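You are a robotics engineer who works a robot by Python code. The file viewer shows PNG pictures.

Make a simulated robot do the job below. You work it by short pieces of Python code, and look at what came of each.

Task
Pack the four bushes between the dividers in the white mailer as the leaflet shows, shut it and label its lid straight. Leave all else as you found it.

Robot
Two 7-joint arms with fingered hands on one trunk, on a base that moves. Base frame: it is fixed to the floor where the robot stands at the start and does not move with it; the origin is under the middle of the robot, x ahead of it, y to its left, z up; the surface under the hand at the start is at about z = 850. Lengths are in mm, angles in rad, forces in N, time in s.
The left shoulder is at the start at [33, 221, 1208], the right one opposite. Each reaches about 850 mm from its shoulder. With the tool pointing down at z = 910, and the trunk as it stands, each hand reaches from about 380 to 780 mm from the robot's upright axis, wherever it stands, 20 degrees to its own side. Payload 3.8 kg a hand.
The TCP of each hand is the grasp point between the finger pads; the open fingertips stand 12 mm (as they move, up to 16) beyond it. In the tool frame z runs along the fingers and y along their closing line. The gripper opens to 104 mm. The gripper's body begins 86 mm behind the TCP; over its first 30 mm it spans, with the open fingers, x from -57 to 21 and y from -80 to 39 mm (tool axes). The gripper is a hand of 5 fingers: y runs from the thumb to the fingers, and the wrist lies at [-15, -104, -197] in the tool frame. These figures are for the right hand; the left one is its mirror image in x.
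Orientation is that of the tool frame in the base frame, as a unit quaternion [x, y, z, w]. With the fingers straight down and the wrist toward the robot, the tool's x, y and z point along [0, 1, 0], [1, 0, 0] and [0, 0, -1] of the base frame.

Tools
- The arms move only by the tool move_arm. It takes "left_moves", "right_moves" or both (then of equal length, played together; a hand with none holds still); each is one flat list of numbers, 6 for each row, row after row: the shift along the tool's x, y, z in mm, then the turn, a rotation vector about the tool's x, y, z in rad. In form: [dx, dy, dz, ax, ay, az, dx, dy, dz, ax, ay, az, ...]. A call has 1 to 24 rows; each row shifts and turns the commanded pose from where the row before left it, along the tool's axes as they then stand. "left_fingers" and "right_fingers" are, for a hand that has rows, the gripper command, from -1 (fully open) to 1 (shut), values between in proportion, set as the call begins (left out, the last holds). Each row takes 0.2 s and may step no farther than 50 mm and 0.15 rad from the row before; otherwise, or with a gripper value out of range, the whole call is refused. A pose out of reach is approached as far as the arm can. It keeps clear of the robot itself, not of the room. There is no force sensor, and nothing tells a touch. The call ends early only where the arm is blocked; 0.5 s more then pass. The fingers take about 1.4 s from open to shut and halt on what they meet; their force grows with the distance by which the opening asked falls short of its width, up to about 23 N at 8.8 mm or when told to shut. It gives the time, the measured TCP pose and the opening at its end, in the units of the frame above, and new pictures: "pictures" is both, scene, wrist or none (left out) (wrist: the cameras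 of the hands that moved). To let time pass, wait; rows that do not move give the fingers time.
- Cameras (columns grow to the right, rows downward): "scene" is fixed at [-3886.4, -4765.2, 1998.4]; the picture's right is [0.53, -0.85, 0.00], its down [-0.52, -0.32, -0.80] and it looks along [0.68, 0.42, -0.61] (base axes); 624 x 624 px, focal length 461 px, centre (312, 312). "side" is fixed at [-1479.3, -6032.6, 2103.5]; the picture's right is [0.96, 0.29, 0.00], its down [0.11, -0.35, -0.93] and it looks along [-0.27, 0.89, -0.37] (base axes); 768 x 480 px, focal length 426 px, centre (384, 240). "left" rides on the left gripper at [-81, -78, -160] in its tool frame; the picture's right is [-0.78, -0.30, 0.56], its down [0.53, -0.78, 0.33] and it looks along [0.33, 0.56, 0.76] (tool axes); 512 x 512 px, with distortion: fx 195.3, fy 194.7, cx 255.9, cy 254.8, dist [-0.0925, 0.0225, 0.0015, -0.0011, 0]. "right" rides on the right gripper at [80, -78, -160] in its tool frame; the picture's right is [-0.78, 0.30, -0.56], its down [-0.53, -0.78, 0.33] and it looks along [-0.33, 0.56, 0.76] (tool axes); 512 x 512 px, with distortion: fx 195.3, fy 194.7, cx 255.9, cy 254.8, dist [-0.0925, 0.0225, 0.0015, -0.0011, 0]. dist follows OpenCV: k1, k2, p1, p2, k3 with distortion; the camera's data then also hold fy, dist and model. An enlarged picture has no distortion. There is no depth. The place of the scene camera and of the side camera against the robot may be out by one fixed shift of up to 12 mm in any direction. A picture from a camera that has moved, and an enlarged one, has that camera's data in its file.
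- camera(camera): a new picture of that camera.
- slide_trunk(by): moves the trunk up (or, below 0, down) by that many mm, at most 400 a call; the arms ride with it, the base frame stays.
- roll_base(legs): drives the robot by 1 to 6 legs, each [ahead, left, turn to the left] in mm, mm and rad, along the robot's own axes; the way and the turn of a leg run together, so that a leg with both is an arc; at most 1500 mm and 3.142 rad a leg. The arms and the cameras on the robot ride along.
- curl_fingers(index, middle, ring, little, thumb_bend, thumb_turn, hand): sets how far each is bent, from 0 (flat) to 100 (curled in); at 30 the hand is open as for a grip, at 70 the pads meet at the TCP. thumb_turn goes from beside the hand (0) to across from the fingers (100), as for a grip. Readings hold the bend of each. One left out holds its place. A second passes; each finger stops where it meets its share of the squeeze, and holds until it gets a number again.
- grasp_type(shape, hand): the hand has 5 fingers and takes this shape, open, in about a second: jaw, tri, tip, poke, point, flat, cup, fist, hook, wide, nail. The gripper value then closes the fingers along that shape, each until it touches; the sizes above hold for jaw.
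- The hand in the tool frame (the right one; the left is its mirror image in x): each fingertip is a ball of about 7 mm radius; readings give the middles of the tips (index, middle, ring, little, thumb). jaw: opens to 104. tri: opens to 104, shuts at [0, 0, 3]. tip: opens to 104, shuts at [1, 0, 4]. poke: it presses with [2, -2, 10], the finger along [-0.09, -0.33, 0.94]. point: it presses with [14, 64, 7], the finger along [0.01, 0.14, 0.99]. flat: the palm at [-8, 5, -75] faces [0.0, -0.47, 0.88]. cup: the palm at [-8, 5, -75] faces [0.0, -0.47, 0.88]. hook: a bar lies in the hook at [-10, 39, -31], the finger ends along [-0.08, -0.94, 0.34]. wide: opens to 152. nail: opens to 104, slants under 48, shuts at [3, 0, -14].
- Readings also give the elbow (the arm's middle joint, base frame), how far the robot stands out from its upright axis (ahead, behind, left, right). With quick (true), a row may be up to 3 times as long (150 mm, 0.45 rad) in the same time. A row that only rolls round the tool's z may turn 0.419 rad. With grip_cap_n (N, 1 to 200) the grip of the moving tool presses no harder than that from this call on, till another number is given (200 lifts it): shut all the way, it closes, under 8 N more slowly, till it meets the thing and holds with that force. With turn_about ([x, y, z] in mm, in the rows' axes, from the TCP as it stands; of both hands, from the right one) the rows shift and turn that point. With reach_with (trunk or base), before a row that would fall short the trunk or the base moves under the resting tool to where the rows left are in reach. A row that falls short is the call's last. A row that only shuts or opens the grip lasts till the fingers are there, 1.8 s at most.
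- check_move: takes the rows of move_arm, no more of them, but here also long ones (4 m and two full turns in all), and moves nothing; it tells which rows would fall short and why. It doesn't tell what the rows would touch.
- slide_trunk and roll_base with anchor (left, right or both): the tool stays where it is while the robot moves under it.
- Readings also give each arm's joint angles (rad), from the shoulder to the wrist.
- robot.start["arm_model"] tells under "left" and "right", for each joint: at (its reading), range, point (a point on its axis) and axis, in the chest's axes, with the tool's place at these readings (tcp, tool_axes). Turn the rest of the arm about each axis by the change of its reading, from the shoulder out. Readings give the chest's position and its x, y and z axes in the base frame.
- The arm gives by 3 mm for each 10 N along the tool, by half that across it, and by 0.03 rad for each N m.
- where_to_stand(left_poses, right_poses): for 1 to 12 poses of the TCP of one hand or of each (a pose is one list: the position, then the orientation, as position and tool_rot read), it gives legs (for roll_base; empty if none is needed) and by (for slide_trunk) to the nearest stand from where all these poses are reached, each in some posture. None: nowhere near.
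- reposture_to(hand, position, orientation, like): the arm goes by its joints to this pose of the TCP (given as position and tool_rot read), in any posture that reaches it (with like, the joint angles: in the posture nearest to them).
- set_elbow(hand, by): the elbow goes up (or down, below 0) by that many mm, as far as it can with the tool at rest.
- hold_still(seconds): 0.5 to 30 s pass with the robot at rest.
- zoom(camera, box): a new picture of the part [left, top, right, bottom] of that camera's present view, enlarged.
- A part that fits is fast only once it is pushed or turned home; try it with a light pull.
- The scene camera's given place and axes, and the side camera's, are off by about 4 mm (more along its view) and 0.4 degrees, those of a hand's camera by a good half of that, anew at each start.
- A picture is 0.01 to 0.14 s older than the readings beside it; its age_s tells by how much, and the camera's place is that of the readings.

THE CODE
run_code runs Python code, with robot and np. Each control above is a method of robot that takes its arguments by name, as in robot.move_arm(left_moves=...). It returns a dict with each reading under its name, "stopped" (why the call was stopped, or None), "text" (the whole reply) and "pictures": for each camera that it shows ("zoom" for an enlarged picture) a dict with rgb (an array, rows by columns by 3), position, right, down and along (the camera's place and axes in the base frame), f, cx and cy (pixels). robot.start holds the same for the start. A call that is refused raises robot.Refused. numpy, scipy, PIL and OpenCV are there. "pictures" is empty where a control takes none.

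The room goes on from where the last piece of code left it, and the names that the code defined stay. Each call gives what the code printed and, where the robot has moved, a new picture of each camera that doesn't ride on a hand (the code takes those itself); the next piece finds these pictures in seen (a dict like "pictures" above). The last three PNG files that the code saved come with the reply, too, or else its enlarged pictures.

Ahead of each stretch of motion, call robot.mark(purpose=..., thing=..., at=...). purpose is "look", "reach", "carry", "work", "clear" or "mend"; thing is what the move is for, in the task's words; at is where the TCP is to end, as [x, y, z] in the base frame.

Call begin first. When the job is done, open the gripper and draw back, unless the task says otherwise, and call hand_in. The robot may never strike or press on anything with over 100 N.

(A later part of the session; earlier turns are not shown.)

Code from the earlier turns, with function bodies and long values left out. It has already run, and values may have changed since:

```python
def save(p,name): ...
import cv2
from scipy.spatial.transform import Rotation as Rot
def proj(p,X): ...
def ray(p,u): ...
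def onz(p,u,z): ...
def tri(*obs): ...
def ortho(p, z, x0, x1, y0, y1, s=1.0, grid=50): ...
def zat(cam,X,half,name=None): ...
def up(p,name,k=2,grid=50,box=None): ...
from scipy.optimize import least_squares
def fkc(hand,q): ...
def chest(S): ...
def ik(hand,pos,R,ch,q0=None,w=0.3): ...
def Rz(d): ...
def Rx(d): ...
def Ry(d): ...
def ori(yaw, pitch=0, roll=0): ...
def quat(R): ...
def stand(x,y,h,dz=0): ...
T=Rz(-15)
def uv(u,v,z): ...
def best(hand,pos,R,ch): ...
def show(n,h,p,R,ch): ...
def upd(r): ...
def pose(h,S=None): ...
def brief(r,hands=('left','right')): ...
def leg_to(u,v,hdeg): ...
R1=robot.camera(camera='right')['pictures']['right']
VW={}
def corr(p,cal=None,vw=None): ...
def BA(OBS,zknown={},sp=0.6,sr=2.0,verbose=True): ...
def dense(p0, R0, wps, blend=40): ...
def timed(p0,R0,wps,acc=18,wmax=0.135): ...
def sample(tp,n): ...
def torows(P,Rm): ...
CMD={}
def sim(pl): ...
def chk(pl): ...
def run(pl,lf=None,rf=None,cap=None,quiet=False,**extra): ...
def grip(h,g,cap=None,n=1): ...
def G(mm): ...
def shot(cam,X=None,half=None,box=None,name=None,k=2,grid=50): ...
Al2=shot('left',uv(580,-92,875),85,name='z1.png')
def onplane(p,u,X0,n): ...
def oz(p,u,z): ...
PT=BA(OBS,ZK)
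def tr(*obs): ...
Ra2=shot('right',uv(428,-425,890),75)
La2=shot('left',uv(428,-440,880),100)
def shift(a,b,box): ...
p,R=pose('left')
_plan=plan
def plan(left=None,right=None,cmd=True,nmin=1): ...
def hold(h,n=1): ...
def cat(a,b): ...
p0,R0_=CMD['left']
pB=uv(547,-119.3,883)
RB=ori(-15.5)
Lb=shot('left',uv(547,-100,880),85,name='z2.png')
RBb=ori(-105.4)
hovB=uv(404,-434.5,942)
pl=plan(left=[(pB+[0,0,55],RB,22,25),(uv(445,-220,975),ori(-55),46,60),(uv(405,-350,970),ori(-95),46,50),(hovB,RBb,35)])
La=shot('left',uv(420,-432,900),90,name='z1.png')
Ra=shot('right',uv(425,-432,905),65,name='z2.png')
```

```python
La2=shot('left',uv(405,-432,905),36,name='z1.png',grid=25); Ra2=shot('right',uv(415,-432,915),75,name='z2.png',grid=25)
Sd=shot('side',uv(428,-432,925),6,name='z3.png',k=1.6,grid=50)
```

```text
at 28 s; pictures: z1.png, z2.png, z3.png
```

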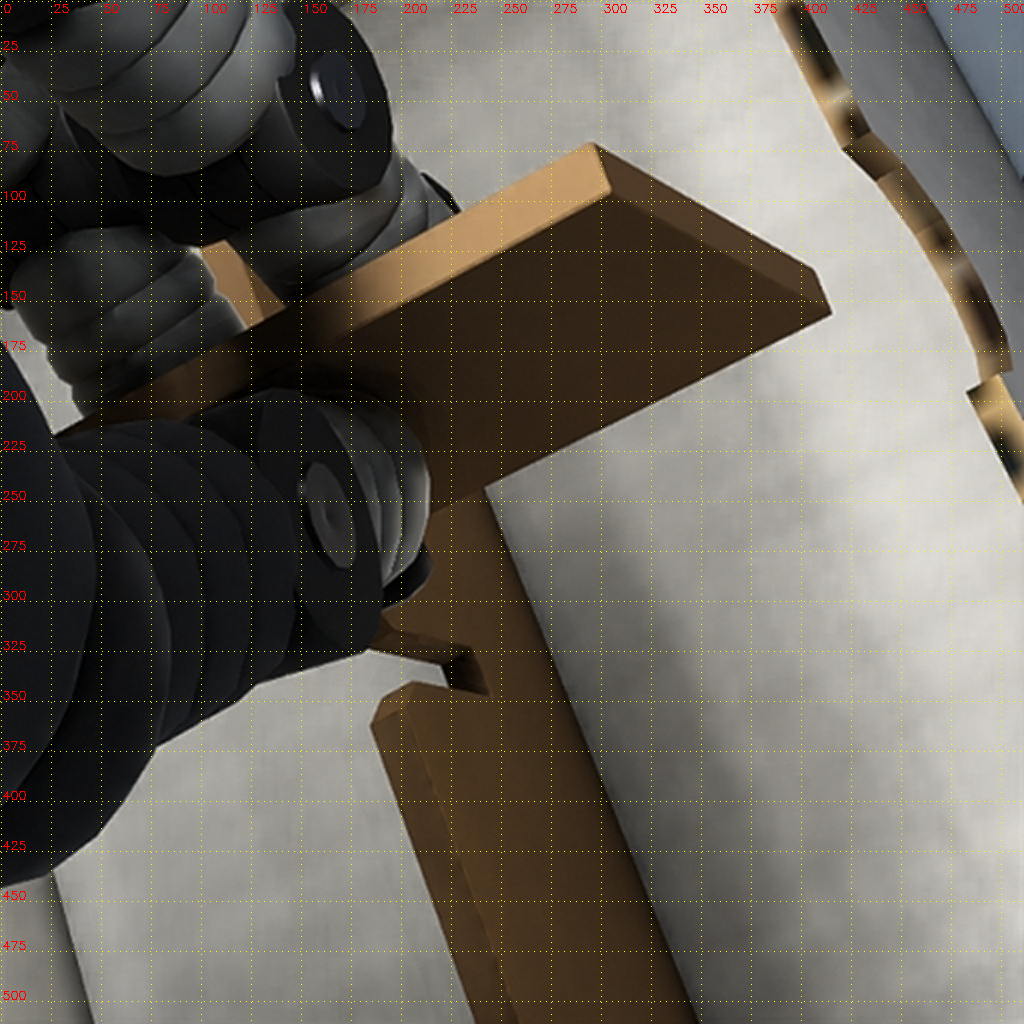

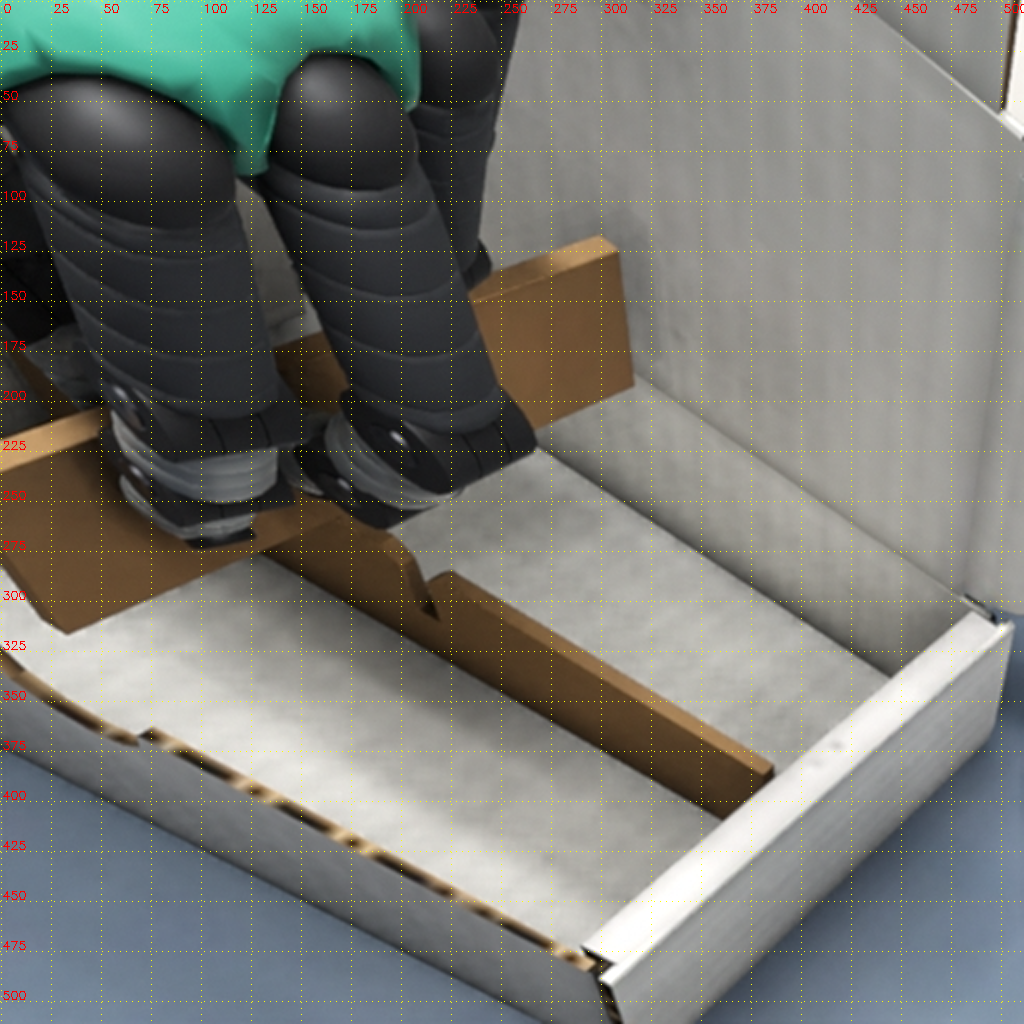

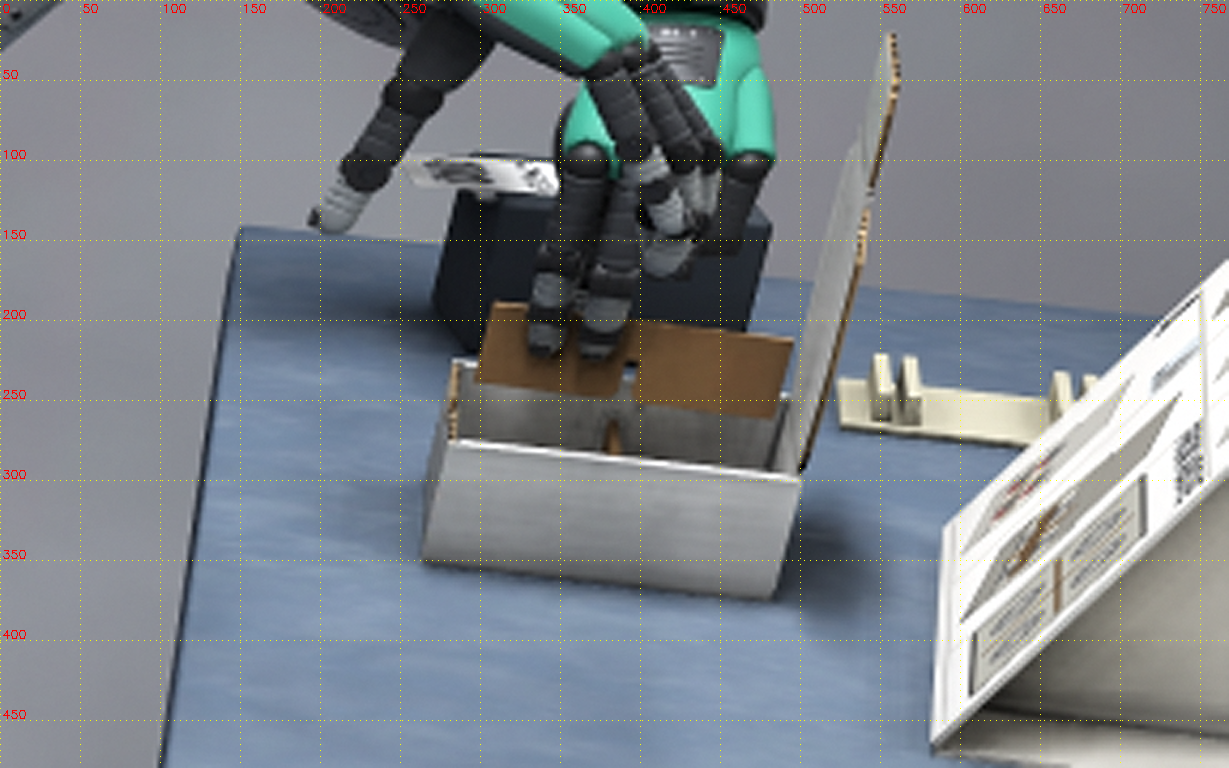

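```python
def fit_rigid(obs,bodies,fixed={},sp=1.5,sr=4.):
    # obs: (pic,px,body or None,local point (uv frame)) ; bodies: name->(x0[6],sigma[6]) ; pose = t + rotvec(deg) in uv frame
    views=sorted({o[0]['view'] for o in obs}); bn=list(bodies)
    def f(x):
        vw={v:x[6*i:6*i+6] for i,v in enumerate(views)}; B={b:x[6*len(views)+6*i:][:6] for i,b in enumerate(bn)}; res=[]
        for p,u,b,X in obs:
            X=np.array(X,float)
            if b: X=Rot.from_rotvec(np.radians(B[b][3:])).apply(X)+B[b][:3]
            q=corr(p,None,vw); W=T@X; dist=(W-q['position'])@q['along']
            res+=list((proj(q,W)[0]-u)/np.hypot(1.0,(0.4 if b else 0.8)*q['f']/dist))
        for v in views: res+=list(vw[v]/[sp,sp,sp,sr,sr,sr])
        for b in bn: res+=list((B[b]-bodies[b][0])/bodies[b][1])
        return np.array(res)
    s=least_squares(f,np.r_[np.zeros(6*len(views)),np.concatenate([bodies[b][0] for b in bn])].astype(float),loss='soft_l1')
    print('res',np.abs(s.fun[:2*len(obs)]).reshape(-1,2).max(1).round(1))
    vw={v:s.x[6*i:6*i+6] for i,v in enumerate(views)}; VW.update(vw); print({k:v.round(1) for k,v in vw.items()})
    out={b:s.x[6*len(views)+6*i:][:6] for i,b in enumerate(bn)}
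    for b in bn: print(b,out[b].round(1))
    return out
def P_(k): return T.T@PT[k]
obs=[(La2,(297,70),'B',(-56,-2,36)),(La2,(306,96),'B',(-56,2,36)),(La2,(407,134),'B',(-56,-2,0)),(La2,(416,157),'B',(-56,2,0)),
(Ra2,(299,117),'B',(56,2,36)),(Ra2,(308,125),'B',(56,-2,36)),(Ra2,(316,192),'B',(56,-2,0)),(Ra2,(33,316),'B',(-56,-2,0)),(Ra2,(21,308),'B',(-56,2,0)),
(La2,(235,323),'A',(-2,-3,18)),(La2,(244,347),'A',(-2,3,18)),(La2,(185,363),'A',(2,5.5,36)),(La2,(200,355),'A',(-2,5.5,36)),(La2,(101,124),'A',(2,-73.5,36)),(La2,(113,120),'A',(-2,-73.5,36)),
(La,(306,439),'A',(2,73.5,36)),(La,(313,438),'A',(-2,73.5,36)),(La,(348,426),'A',(-2,73.5,0)),
(Ra2,(386,384),'A',(2,-73.5,36)),(Ra2,(379,389),'A',(-2,-73.5,36)),(Ra2,(226,285),'A',(2,-5.5,36)),(Ra2,(219,289),'A',(-2,-5.5,36)),
(La,(274,26),None,P_('oFR')),(La,(487,434),None,P_('oFL')),(Ra2,(300,489),None,P_('oFR')),(Ra2,(506,313),None,P_('oBR')),(La2,(421,74),None,P_('notch R')+[1,0,0]),(Ra2,(76,364),None,P_('notch R')+[1,0,0])]
F=fit_rigid(obs,{'A':([429,-432,855,0,0,0],[9,9,3,.3,.3,3]),'B':([430,-432,916,0,0,0],[9,9,9,3,3,3])})
```

```text
res [ 0.4  0.2  0.1  0.4  0.4  0.4  0.6  0.5  0.6  1.   2.7  0.8  1.8 53.4
 55.9  1.2  0.8  0.3  0.4  0.3  0.8  0.6  0.5  2.4  1.2  1.3  0.6  0.6]
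{'l[220, -427, 1103]': array([ 1.3, -2.1, -1.7,  4.9,  1.6, -0.8]), 'r[109, -668, 1195]': array([ 0.6,  0.2,  0.5,  0.9,  2.8, -2.9])}
A [ 4.286e+02 -4.300e+02  8.524e+02  7.000e-01 -0.000e+00 -6.000e-01]
B [ 4.253e+02 -4.324e+02  9.145e+02  1.100e+00  7.000e-01 -3.900e+00]
at 28 s; pictures: none, as the robot has not moved
```

```python
np.set_printoptions(suppress=True)
obs=[o for i,o in enumerate(obs) if i not in (13,14)]
F=fit_rigid(obs,{'A':([429,-432,855,0,0,0],[9,9,3,.3,.3,3]),'B':([430,-432,916,0,0,0],[9,9,9,3,3,3])})
Sd['cam']=None
def bw(b,X): return T@(Rot.from_rotvec(np.radians(F[b][3:])).apply(X)+F[b][:3])
for n,X in [('oFR',PT['oFR']),('oBR',PT['oBR']),('Bft',bw('B',(-56,-2,36))),('Bbt',bw('B',(56,-2,36))),('Bfb',bw('B',(-56,-2,0))),('Bbb',bw('B',(56,-2,0))),('A left top',bw('A',(0,73.5,36))),('A mid top',bw('A',(0,0,36)))]: print(n,proj(Sd,X)[0].round(0))
```

```text
res [0.5 0.2 0.1 0.4 0.4 0.4 0.6 0.5 0.7 1.2 1.4 0.5 0.8 1.5 0.4 0.3 0.6 0.4
 0.5 0.6 0.4 1.2 1.4 1.1 0.5 0.5]
{'l[220, -427, 1103]': array([ 1.3, -2.6,  0. ,  3.2,  3.8, -0.1]), 'r[109, -668, 1195]': array([ 0.7,  0.2,  0.4,  2. ,  2.5, -3.8])}
A [ 427.8 -430.8  853.7    0.1   -0.    -0.6]
B [ 425.  -432.4  914.9    1.1    0.7   -3.8]
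oFR [263. 284.]
oBR [482. 309.]
Bft [292. 197.]
Bbt [478. 221.]
Bfb [279. 246.]
Bbb [464. 271.]
A left top [367. 271.]
A mid top [367. 293.]
at 28 s; pictures: none, as the robot has not moved
```

```python
def moved(h,X0,X1,dR):
    p,R=CMD[h]; return X1+dR@(p-X0),dR@R
RBf=T@Rot.from_rotvec(np.radians(F['B'][3:])).as_matrix(); RBt=T@Rz(-0.6)
p1,R1_=moved('left',T@F['B'][:3],uv(427.8,-430.8,893.5),RBt@RBf.T)
run(plan(left=[(p1,R1_,10)]))
La2=shot('left',uv(408,-432,890),45,name='z1.png',grid=25); Ra2=shot('right',uv(420,-432,900),70,name='z2.png',grid=25)
Sd=shot('side',uv(428,-432,915),6,name='z3.png',k=1.6,grid=50)
```

```text
left rows 3 err uvz [ 2.2  0.5 -0.1] rot err deg [ 0.17 -0.13 -0.12]
t 29.6 stopped None base [-29.7, -307.8, -0.264] chest [-36.5, -307.1, 1211.3]
  left xyz [ 282.8 -524.1  920.3] uvz [ 408.8 -433.   920.3] gap 0.0 elbow uv [ 311.  -24. 1035.] q [ 0.96  0.3  -1.16  1.86  1.08 -1.22 -0.21]
at 30 s; pictures: scene, side, z1.png, z2.png, z3.png
```

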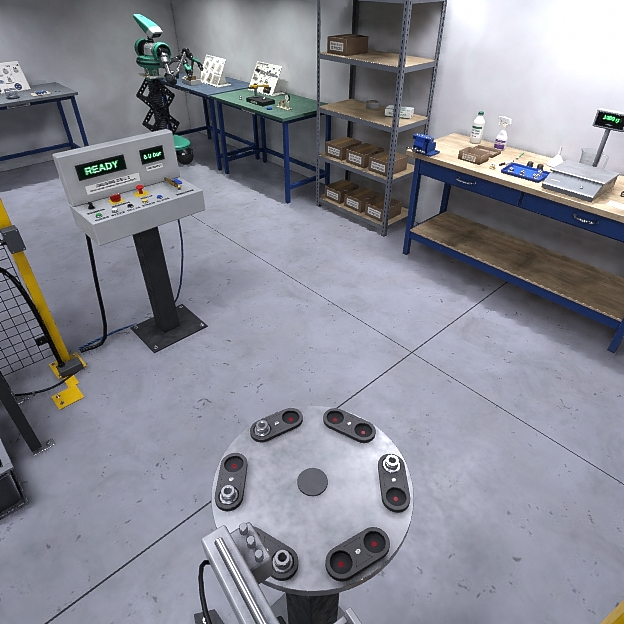

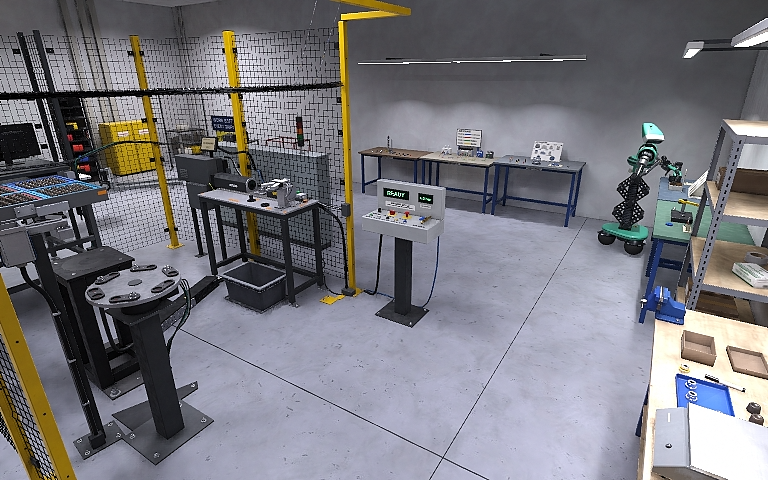

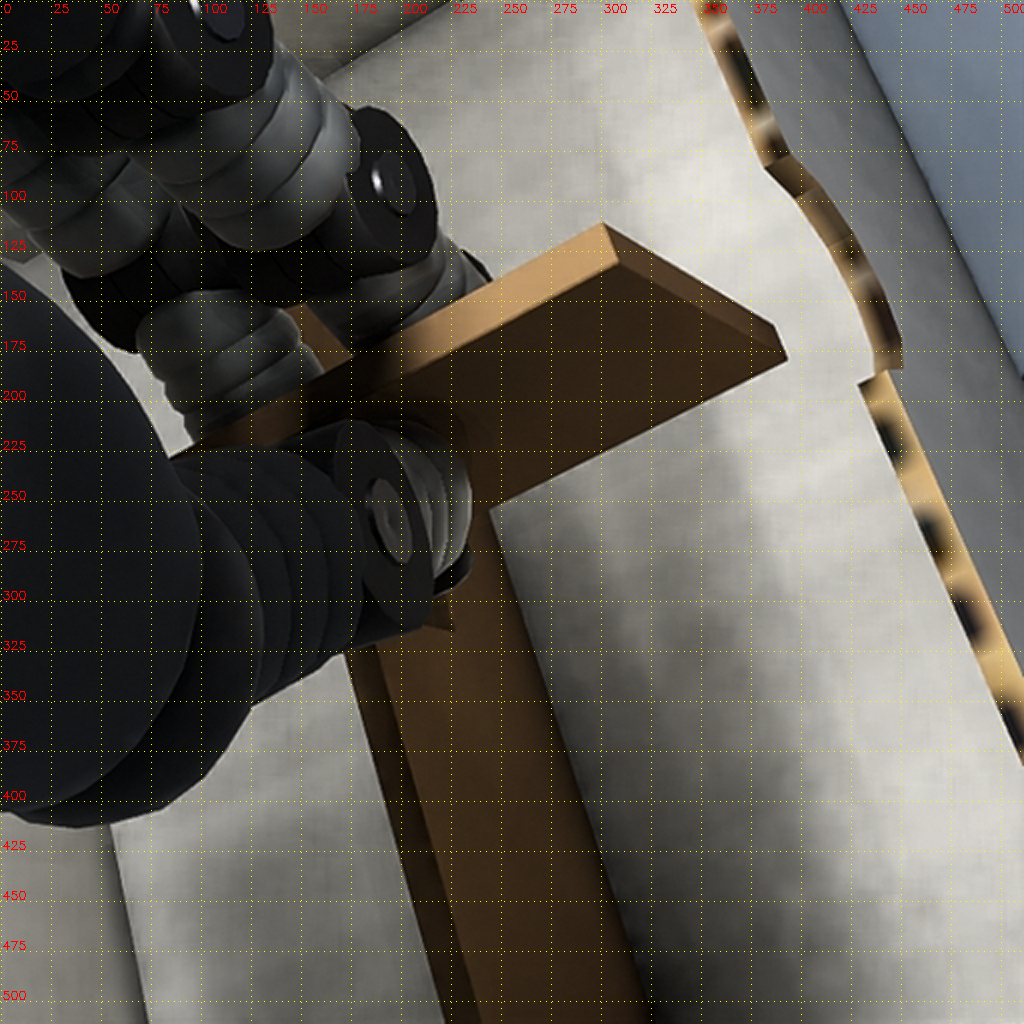

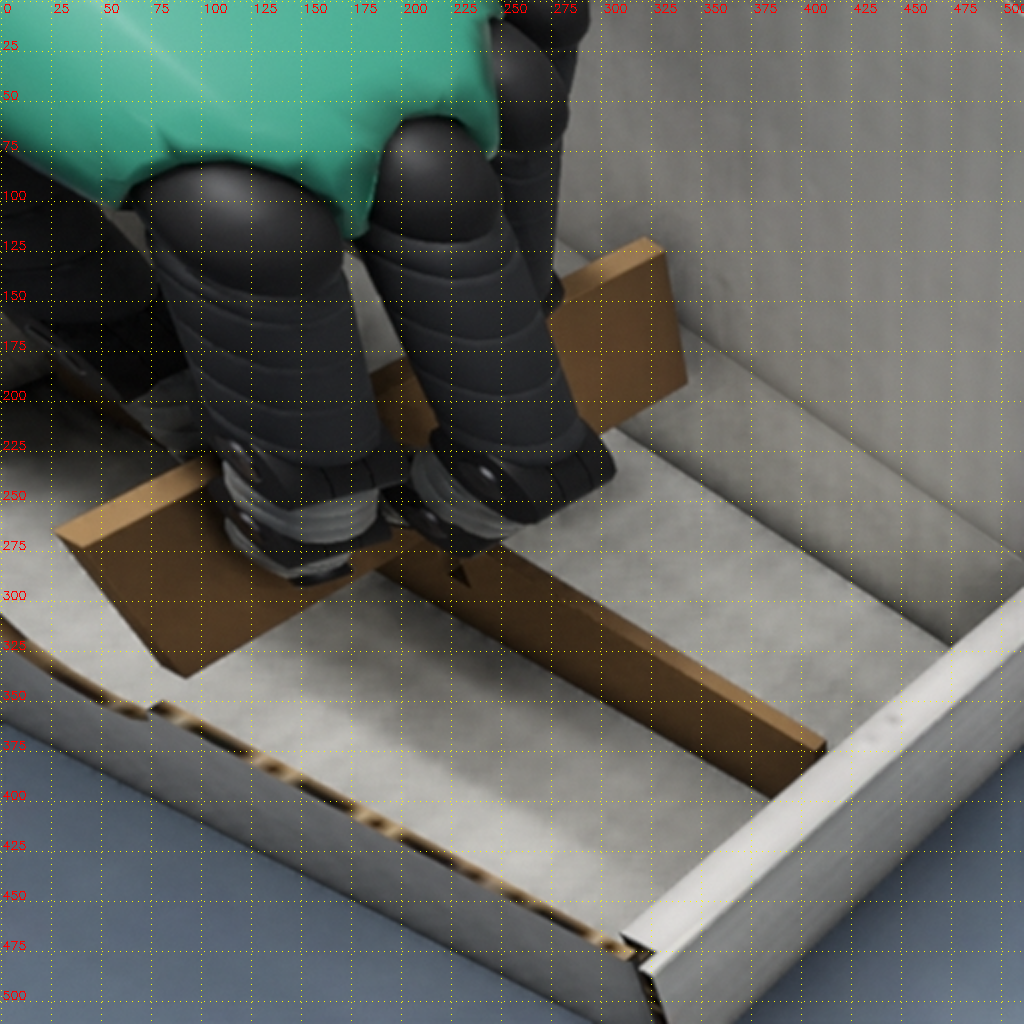

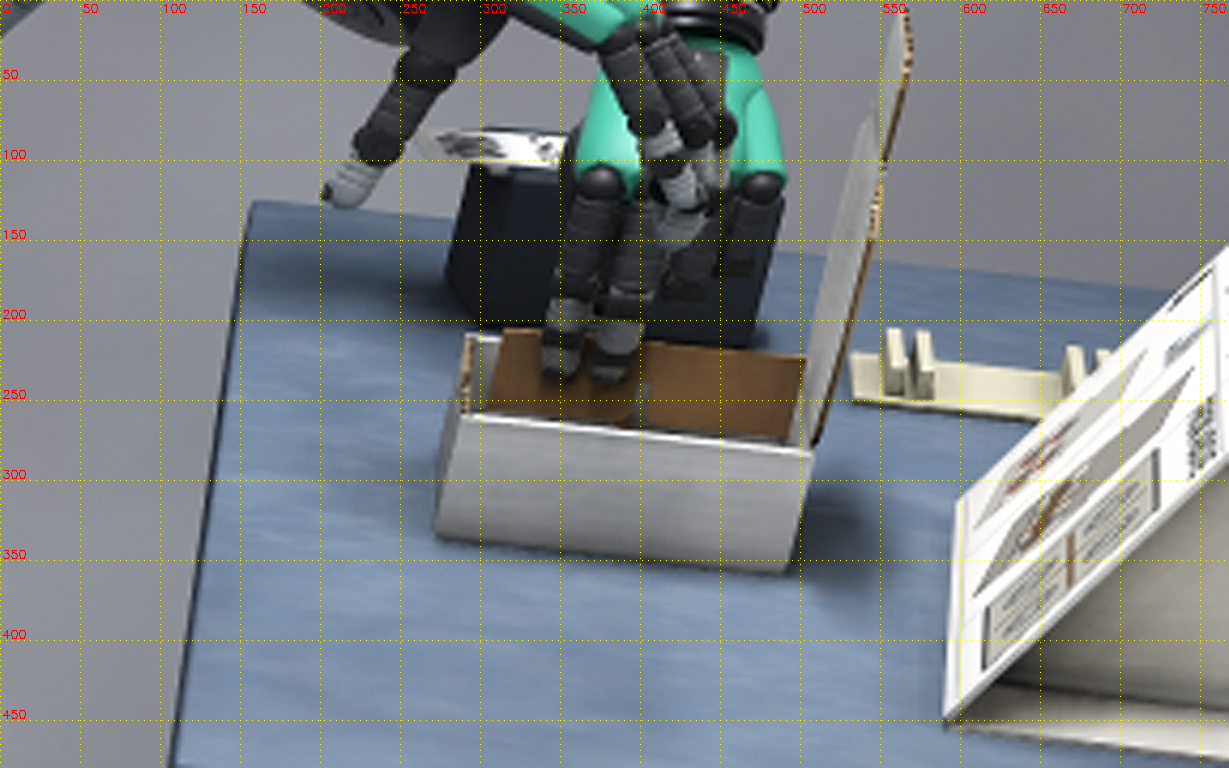

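```python
obs=[(La2,(301,111),'B',(-56,-2,36)),(La2,(310,131),'B',(-56,2,36)),(La2,(386,162),'B',(-56,-2,0)),(La2,(394,179),'B',(-56,2,0)),
(Ra2,(322,118),'B',(56,2,36)),(Ra2,(332,126),'B',(56,-2,36)),(Ra2,(343,191),'B',(56,-2,0)),(Ra2,(93,339),'B',(-56,-2,0)),(Ra2,(81,331),'B',(-56,2,0)),(Ra2,(27,266),'B',(-56,2,36)),(Ra2,(40,275),'B',(-56,-2,36)),
(La2,(226,315),'A',(-2,3,18)),(Ra2,(235,294),'A',(-2,-3,18)),(Ra2,(225,287),'A',(-2,3,18)),
(Ra2,(413,371),'A',(2,-73.5,36)),(Ra2,(405,376),'A',(-2,-73.5,36)),
(Ra2,(322,487),None,P_('oFR')),(La2,(381,83),None,P_('notch R')+[1,0,0]),(Ra2,(82,351),None,P_('notch R')+[1,0,0])]
F=fit_rigid(obs,{'A':(F['A'],[.5,.5,.5,.3,.3,.3]),'B':([428,-431,893,0,0,0],[9,9,9,3,3,3])})
```

```text
res [0.7 0.4 0.3 1.2 0.4 0.4 0.7 0.4 0.9 0.7 1.  0.2 2.  2.2 0.6 0.4 1.  0.6
 0.3]
{'l[217, -428, 1077]': array([ 0.6, -2.2, -0.3,  1. ,  1.7,  0.2]), 'r[109, -668, 1195]': array([ 0.7,  0. ,  0.2, -0. ,  1.5, -1.9])}
A [ 428.  -430.8  853.8    0.     0.    -0.6]
B [ 430.1 -431.9  893.2   -0.1   -1.3   -0.7]
at 30 s; pictures: none, as the robot has not moved
```

```python
p0,R0_=CMD['left']
p1=p0+uv(-1.1,0.6,-3); p2=p0+uv(-1.1,0.6,-40.5)
robot.mark(purpose='carry',thing='divider with the slot down',at=p2.tolist())
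run(plan(left=[(p1,R0_,4,2),(p2,R0_,5.5)]))
La2=shot('left',uv(415,-425,875),85,name='z1.png',grid=50); Ra2=shot('right',uv(420,-432,890),70,name='z2.png',grid=50)
```

```text
left rows 8 err uvz [ 0.6 -0.3  1.1] rot err deg [-0.02 -0.39 -0.  ]
t 31.5 stopped None base [-29.7, -307.8, -0.264] chest [-38.9, -306.9, 1211.3]
  left xyz [ 280.1 -523.6  881. ] uvz [ 406.1 -433.3  881. ] gap 0.0 elbow uv [ 302.  -18. 1025.] q [ 0.91  0.32 -1.21  1.82  1.04 -1.14 -0.25]
at 32 s; pictures: scene, side, z1.png, z2.png
```

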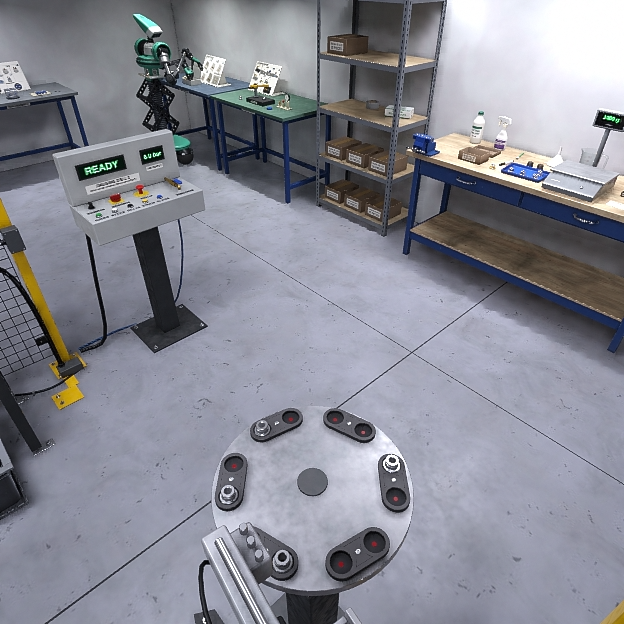

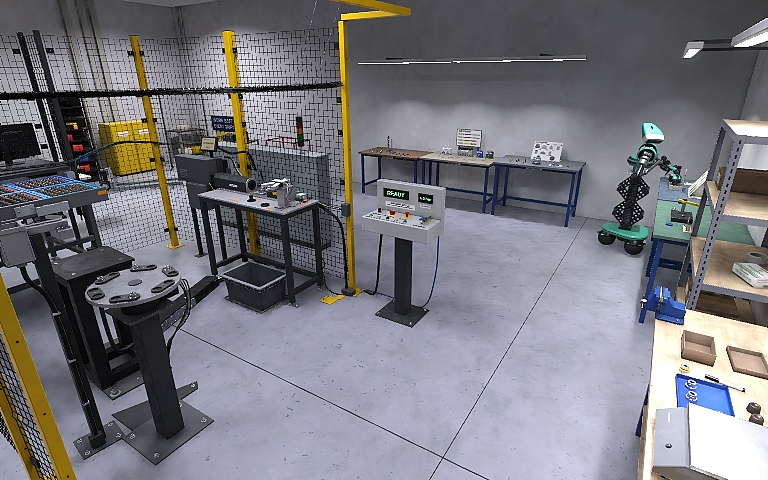

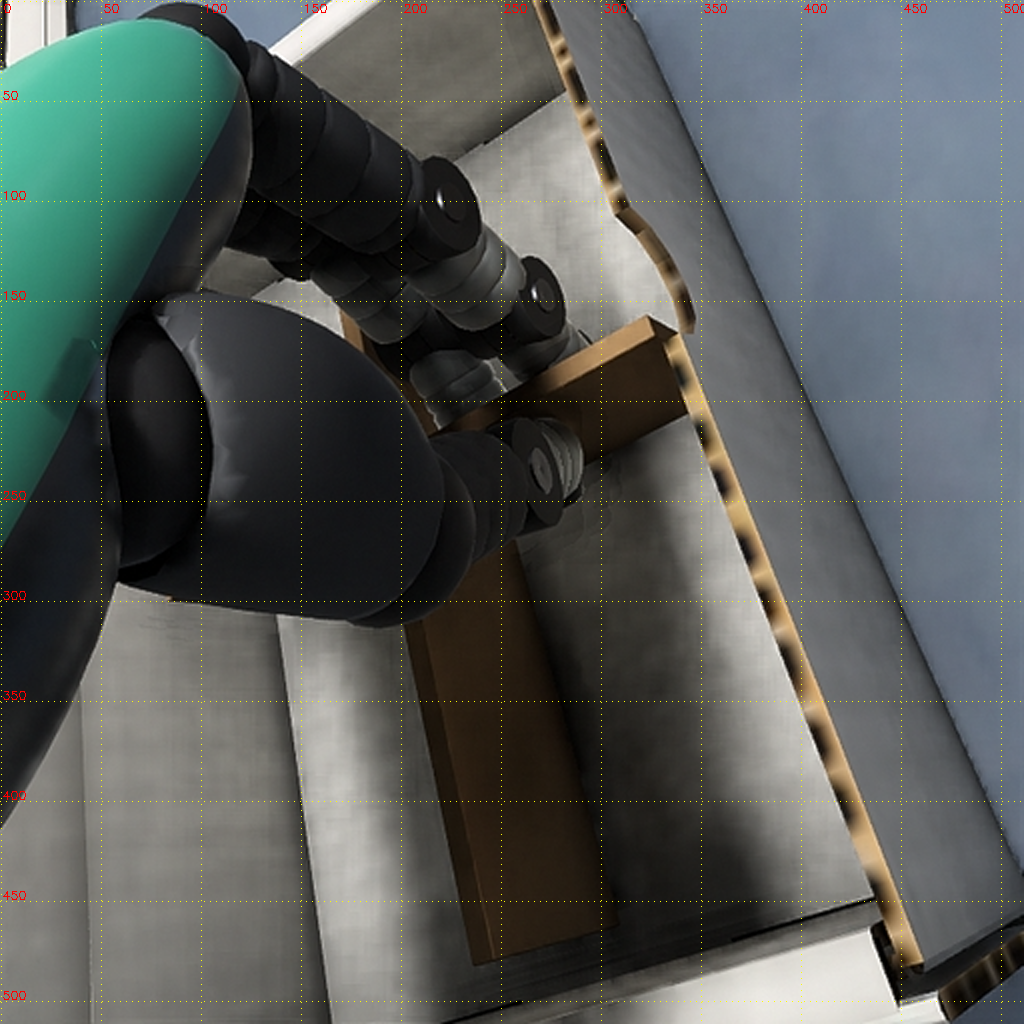

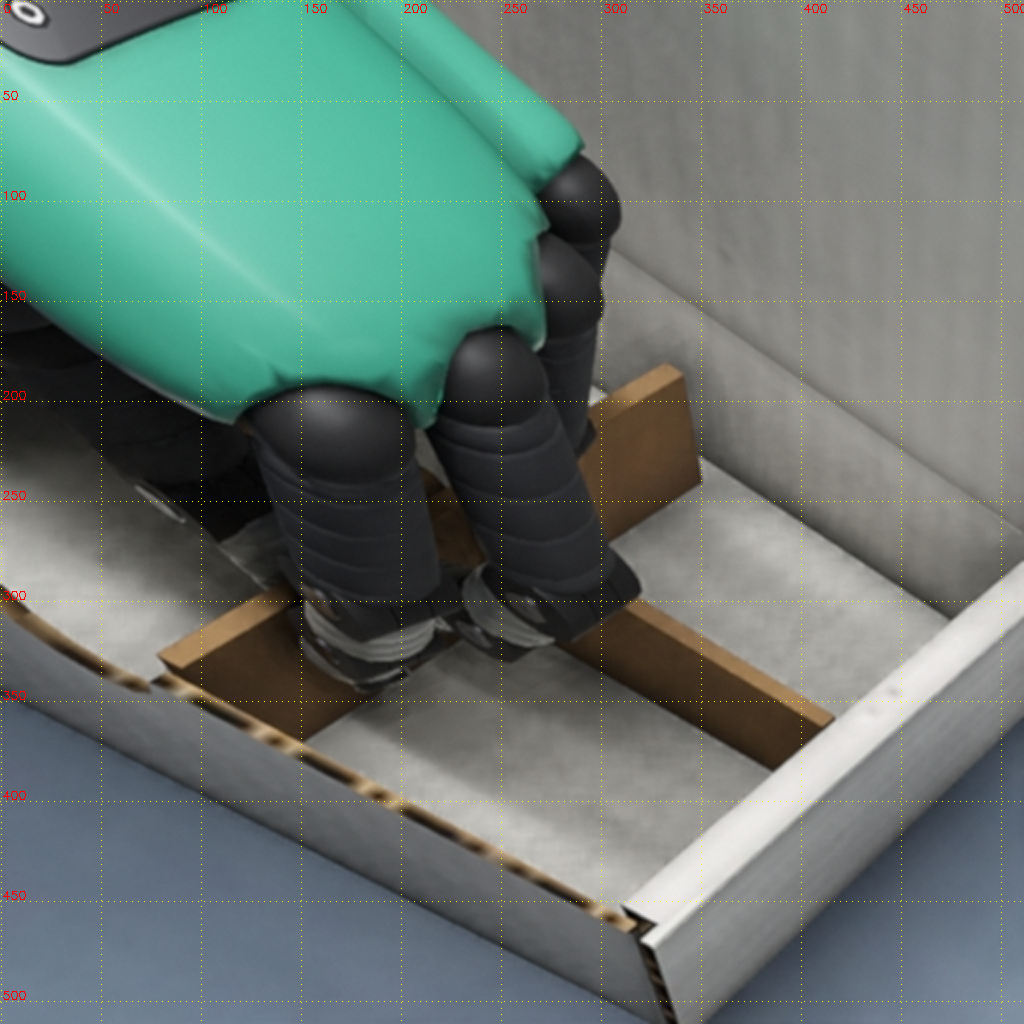

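```python
obs=[(La2,(324,157),'B',(-56,-2,36)),(La2,(328,167),'B',(-56,2,36)),
(Ra2,(333,181),'B',(56,2,36)),(Ra2,(342,188),'B',(56,-2,36)),(Ra2,(351,241),'B',(56,-2,0)),(Ra2,(78,328),'B',(-56,2,36)),(Ra2,(90,336),'B',(-56,-2,36)),(La2,(85,301),'B',(56,2,0)),
(La2,(237,482),'A',(2,73.5,36)),(La2,(248,480),'A',(-2,73.5,36)),(La2,(309,462),'A',(-2,73.5,0)),(Ra2,(417,359),'A',(2,-73.5,36)),
(Ra2,(322,472),None,P_('oFR')),(La2,(307,107),None,P_('notch R')+[1,0,0]),(Ra2,(82,337),None,P_('notch R')+[1,0,0]),(La2,(474,508),None,P_('oFL'))]
F=fit_rigid(obs,{'A':(F['A'],[3,3,.5,.3,2,2]),'B':([428,-431,854,0,0,0],[9,9,9,3,3,3])})
```

```text
res [ 0.5  0.3  0.2  0.5  2.   0.9  0.3 38.   0.4  0.7  0.3  0.5  0.5  0.5
  0.6  0.2]
{'l[216, -428, 1039]': array([ 1.6, -2.1,  1.5,  1.4,  7.7, -2.8]), 'r[108, -668, 1195]': array([ 2.2,  0.6, -1. ,  1.8,  2.6,  0.8])}
A [ 428.8 -432.3  853.7    0.1   -1.3    0.6]
B [ 429.1 -433.   855.4   -0.3   -2.3   -1.7]
at 32 s; pictures: none, as the robot has not moved
```

```python
robot.mark(purpose='clear',thing='divider with the slot down',at=(CMD['left'][0]+[0,0,60]).tolist())
grip('left',G(18))
La3=shot('left',uv(415,-425,875),85,name='z1.png',grid=50); Ra3=shot('right',uv(420,-432,890),70,name='z2.png',grid=50)
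print('B back',shift(Ra2,Ra3,[305,170,360,250]),'B front',shift(Ra2,Ra3,[70,305,130,335]),'box',shift(Ra2,Ra3,[300,430,360,490]))
```

```text
left gap 17.5 bend [63.0, 63.0, 96.0, 97.0, 64.0, 100.0] tips [[-9.5, 15.7, 3.4], [9.5, 16.0, 3.1], [24.4, -6.7, -56.7], [36.9, -7.8, -61.9], [-0.2, -16.8, 3.1]] None uvz [ 407.1 -433.4  877.9]
B back ((-1, -1), 0.83) B front ((-3, -1), 0.99) box ((-1, 0), 1.0)
at 33 s; pictures: scene, side, z1.png, z2.png
```

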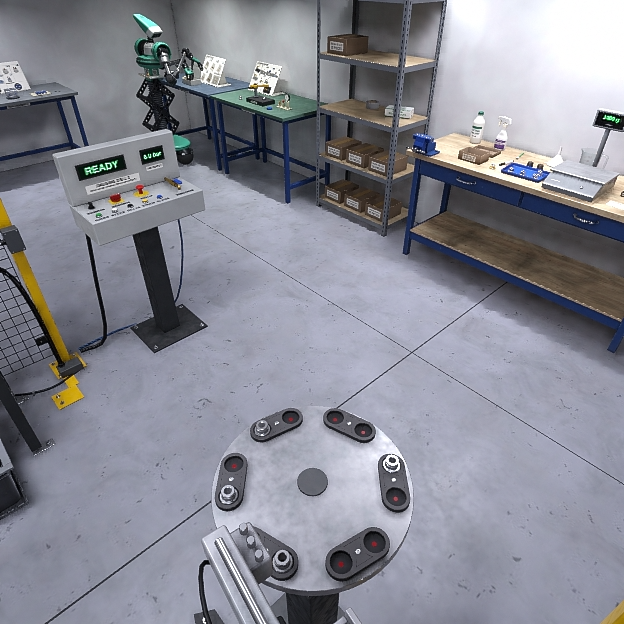

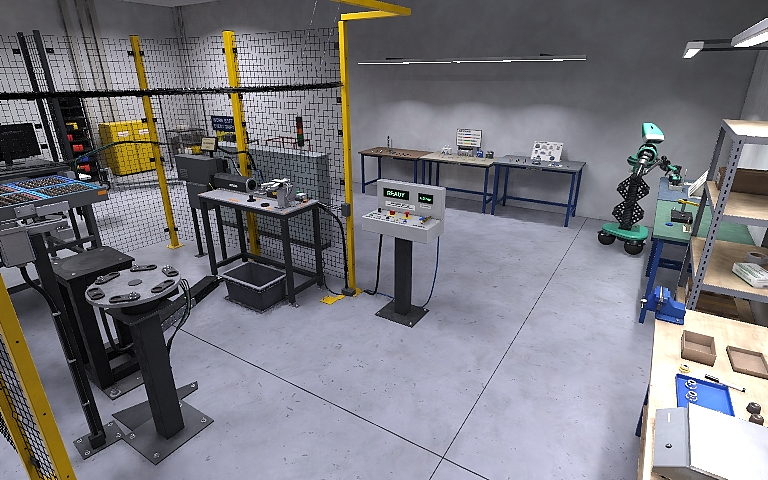

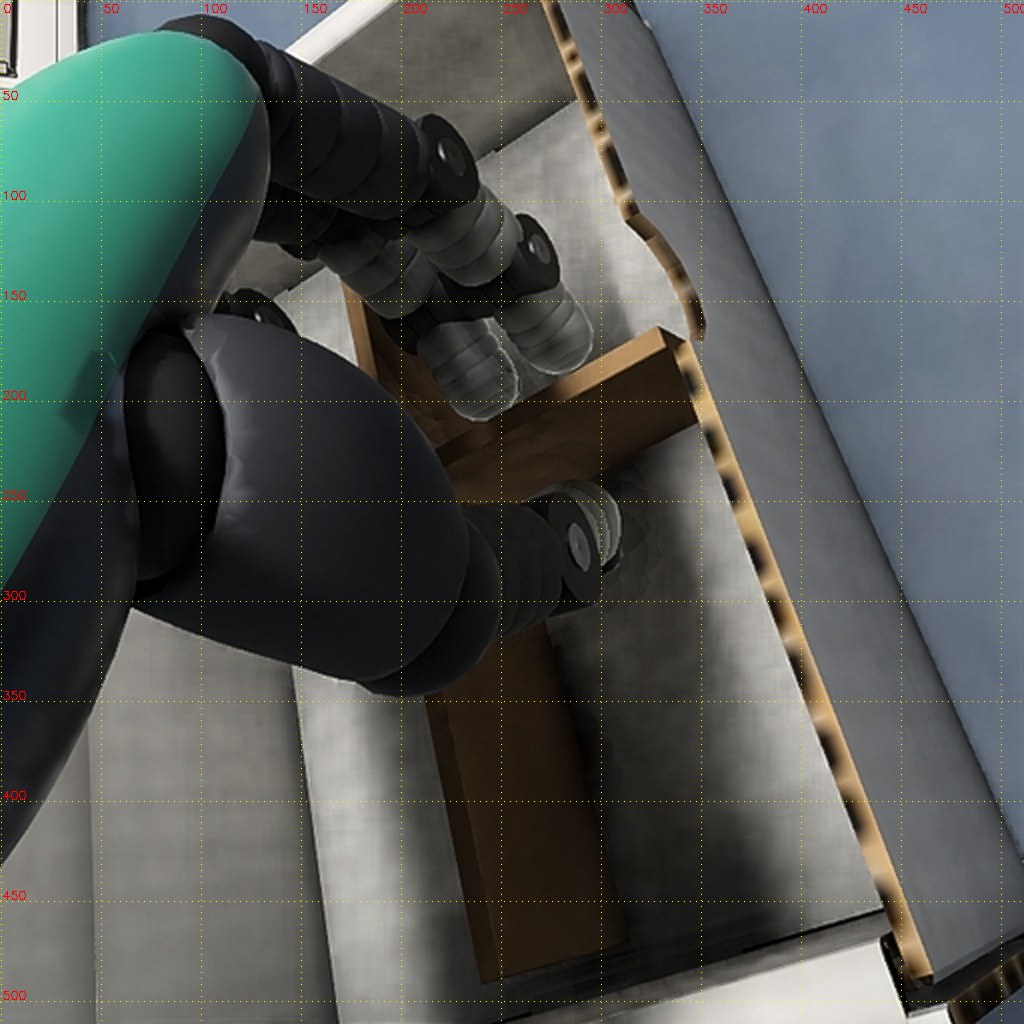

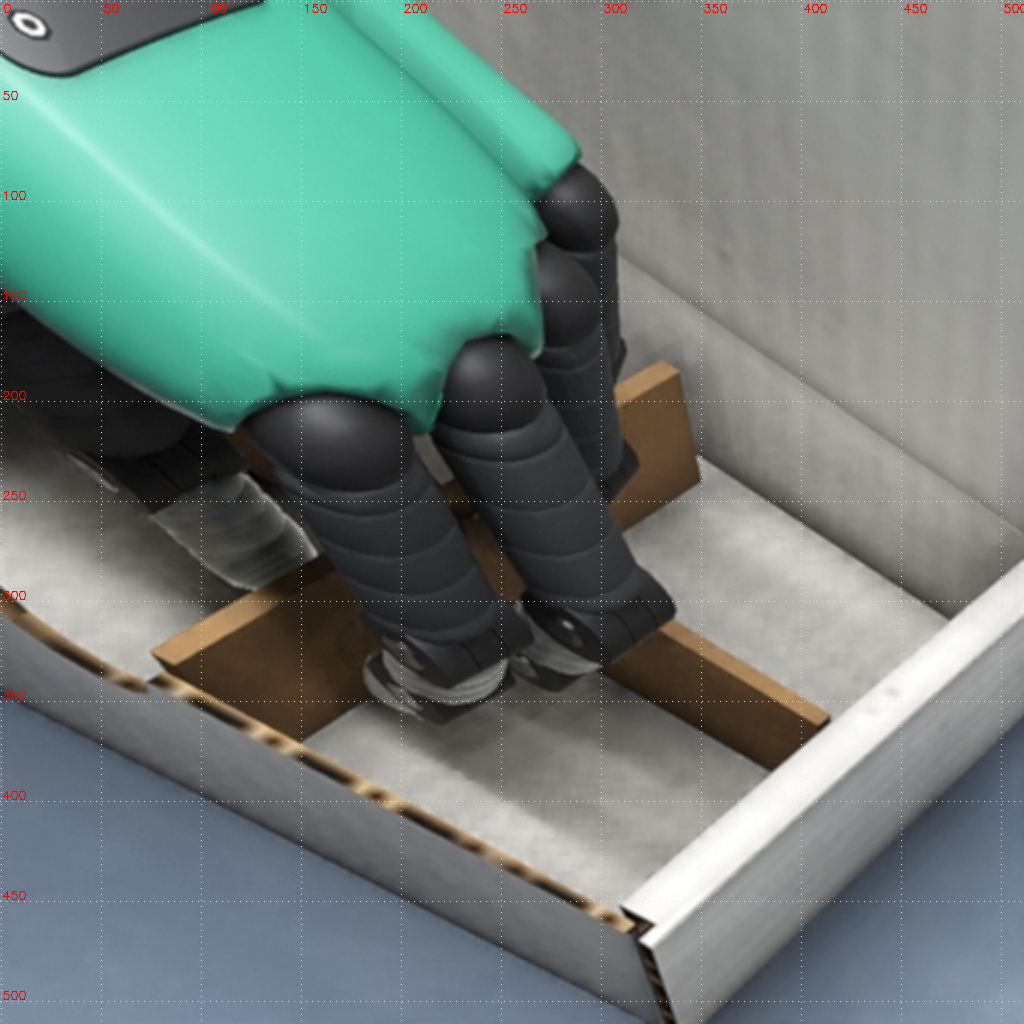

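```python
CAMT={'left':(np.array([-81,-78,-160.]),),'right':(np.array([80,-78,-160.]),)}
def tool_of(pic,S=None):
    return pose(pic['cam'],S)
pL,RL=pose('left')
# camera in tool frame
def camtool(h,base):
    p,R=pose(h); M=np.array([base['right'],base['down'],base['along']]).T
    return R.T@(base['position']-p),R.T@M
CT={'left':camtool('left',La3),'right':camtool('right',Ra3)}
def toolpic(pic):
    q=dict(pic); c,M=CT[pic['cam']]; q['position']=c; q['right'],q['down'],q['along']=M.T; q['view']=None; return corr(q)
def pin(pic,u,x):
    o,d=ray(toolpic(pic),u); return (o+d*(x-o[0])/d[0]).round(1)
for n,pic,a,b,c in [('gap0',La2,(224,102),(270,148),(270,232)),('gap17',La3,(225,78),(268,124),(289,271))]:
    print(n,'PIP',pin(pic,a,-17.5),'DIP',pin(pic,b,-17),'IP',pin(pic,c,-9.5))
print('gap104 IP',pin(Al2,(138,305),-9.5))
# check by triangulating with the right camera: index PIP/DIP pins
for n,a,b in [('PIP',(225,78),(207,329)),('DIP',(268,124),(199,352)),('IP',(289,271),(47,236))]:
    X,e=tri((corr(La3),a),(corr(Ra3),b)); print(n,(RL.T@(X-pL)).round(1),e)
S1=shot('scene',uv(400,-432,940),9,name='z1.png',k=1.5,grid=0)
Rw=shot('right',name='z2.png',k=1.5,grid=0)
```

```text
gap0 PIP [-17.5  17.7 -32.3] DIP [-17.    8.   -9.8] IP [ -9.5 -20.6 -15.7]
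gap17 PIP [-17.5  31.3 -30.6] DIP [-17.   21.   -9.3] IP [ -9.5 -31.3 -16.8]
gap104 IP [ -9.5 -58.2 -16.9]
PIP [-20.1  29.1 -32.6] [1.4, 1.4]
DIP [-19.7  20.6  -9.2] [2.5, 2.5]
IP [-10.3 -31.1 -16. ] [1.1, 1.1]
at 33 s; pictures: z1.png, z2.png
```

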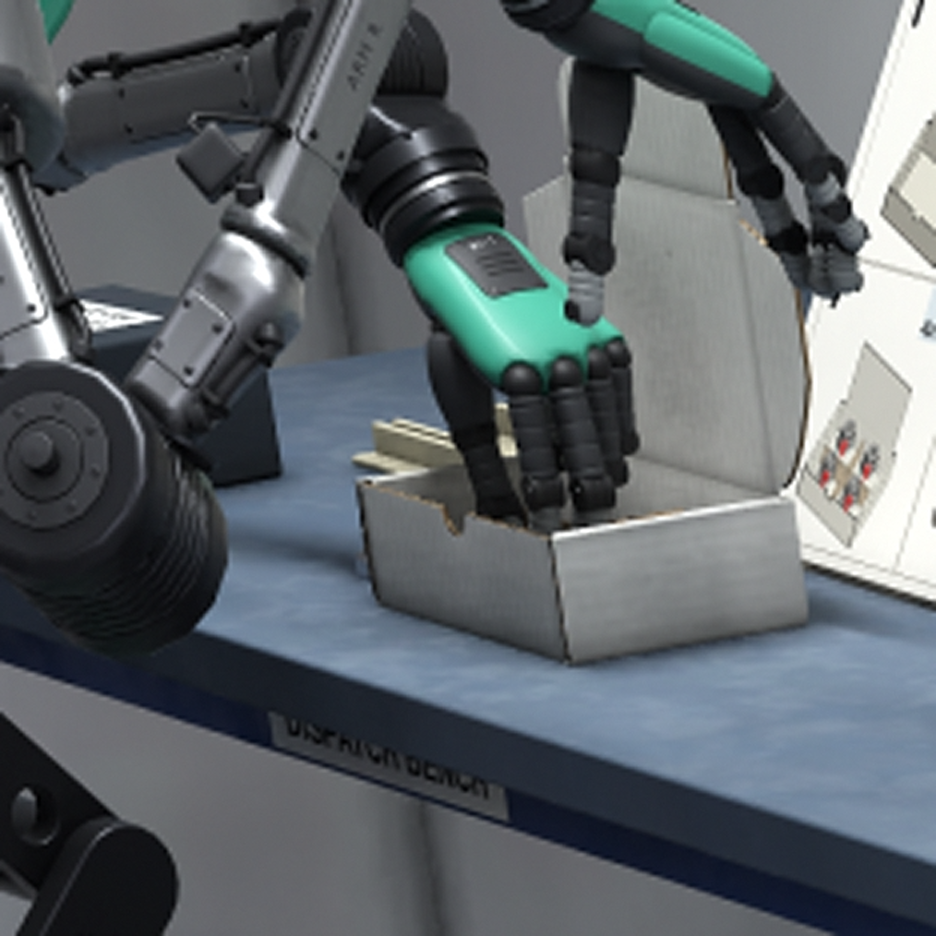

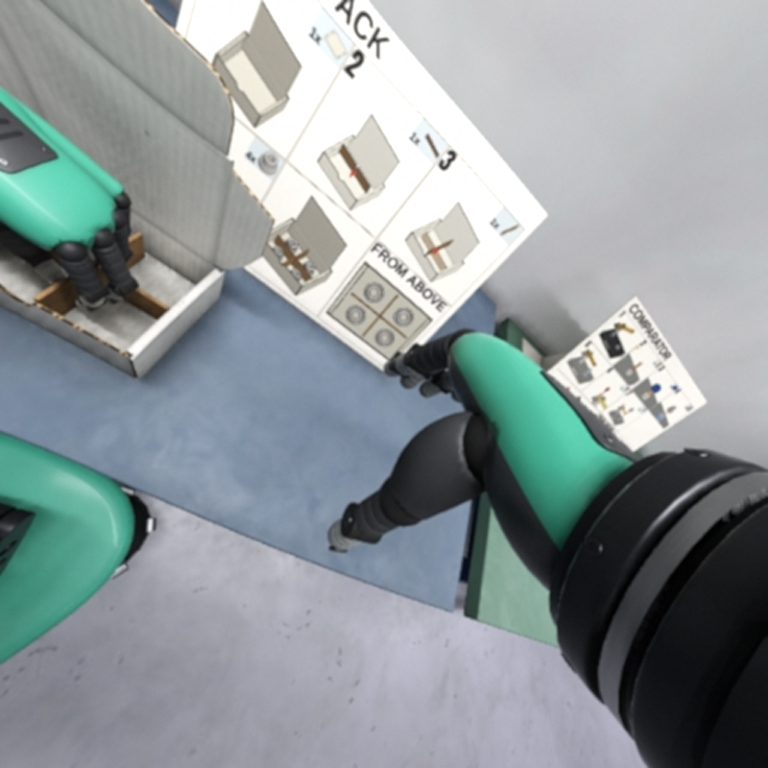

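```python
p0,R0_=CMD['left']
def O(yaw,pitch=0,roll=0): return ori(yaw-15,pitch,roll)
g4=uv(410.5,-289,877.5); R4=O(-15)
pl=plan(left=[(p0+[0,0,55],R0_,20,20),(uv(408,-330,945),O(-35),46,40),(g4+[0,0,45],R4,35)]); sim(pl)
robot.mark(purpose='reach',thing='first bush',at=g4.tolist())
run(pl)
r=upd(robot.grasp_type(shape='tip',hand='left')); print(r['left_fingertips'],r['left_bend'])
La=shot('left',uv(410,-370,880),130,name='z1.png'); Ra=shot('right',uv(425,-432,890),75,name='z2.png')
Lc=shot('left',uv(409,-289,878),30,name='z3.png',k=1.5,grid=25)
```

```text
left rows 14 ik err 0.0 margin 0.17 j 4 elbow low [ 245.   55. 1008.] end [ 245.   55. 1008.] [ 0.71  0.59 -1.08  2.35  0.33 -1.66  1.01]
left rows 14 err uvz [ 0.2 -1.3  0.1] rot err deg [ 0.08 -0.24  0.  ]
t 36.4 stopped None base [-29.7, -307.8, -0.264] chest [-38.5, -307.1, 1211.2]
  left xyz [ 321.6 -386.7  922.6] uvz [ 410.7 -290.3  922.6] gap 17.5 elbow uv [ 250.   55. 1014.] q [ 0.72  0.59 -1.09  2.35  0.33 -1.66  1.03]
[[-2.4, 57.7, 2.9], [8.7, -2.9, -45.8], [23.9, -6.0, -56.4], [36.9, -7.8, -61.9], [-0.2, -57.7, 2.4]] [31.0, 92.0, 95.0, 96.0, 34.0, 97.0]
at 37 s; pictures: scene, side, z1.png, z2.png, z3.png
```

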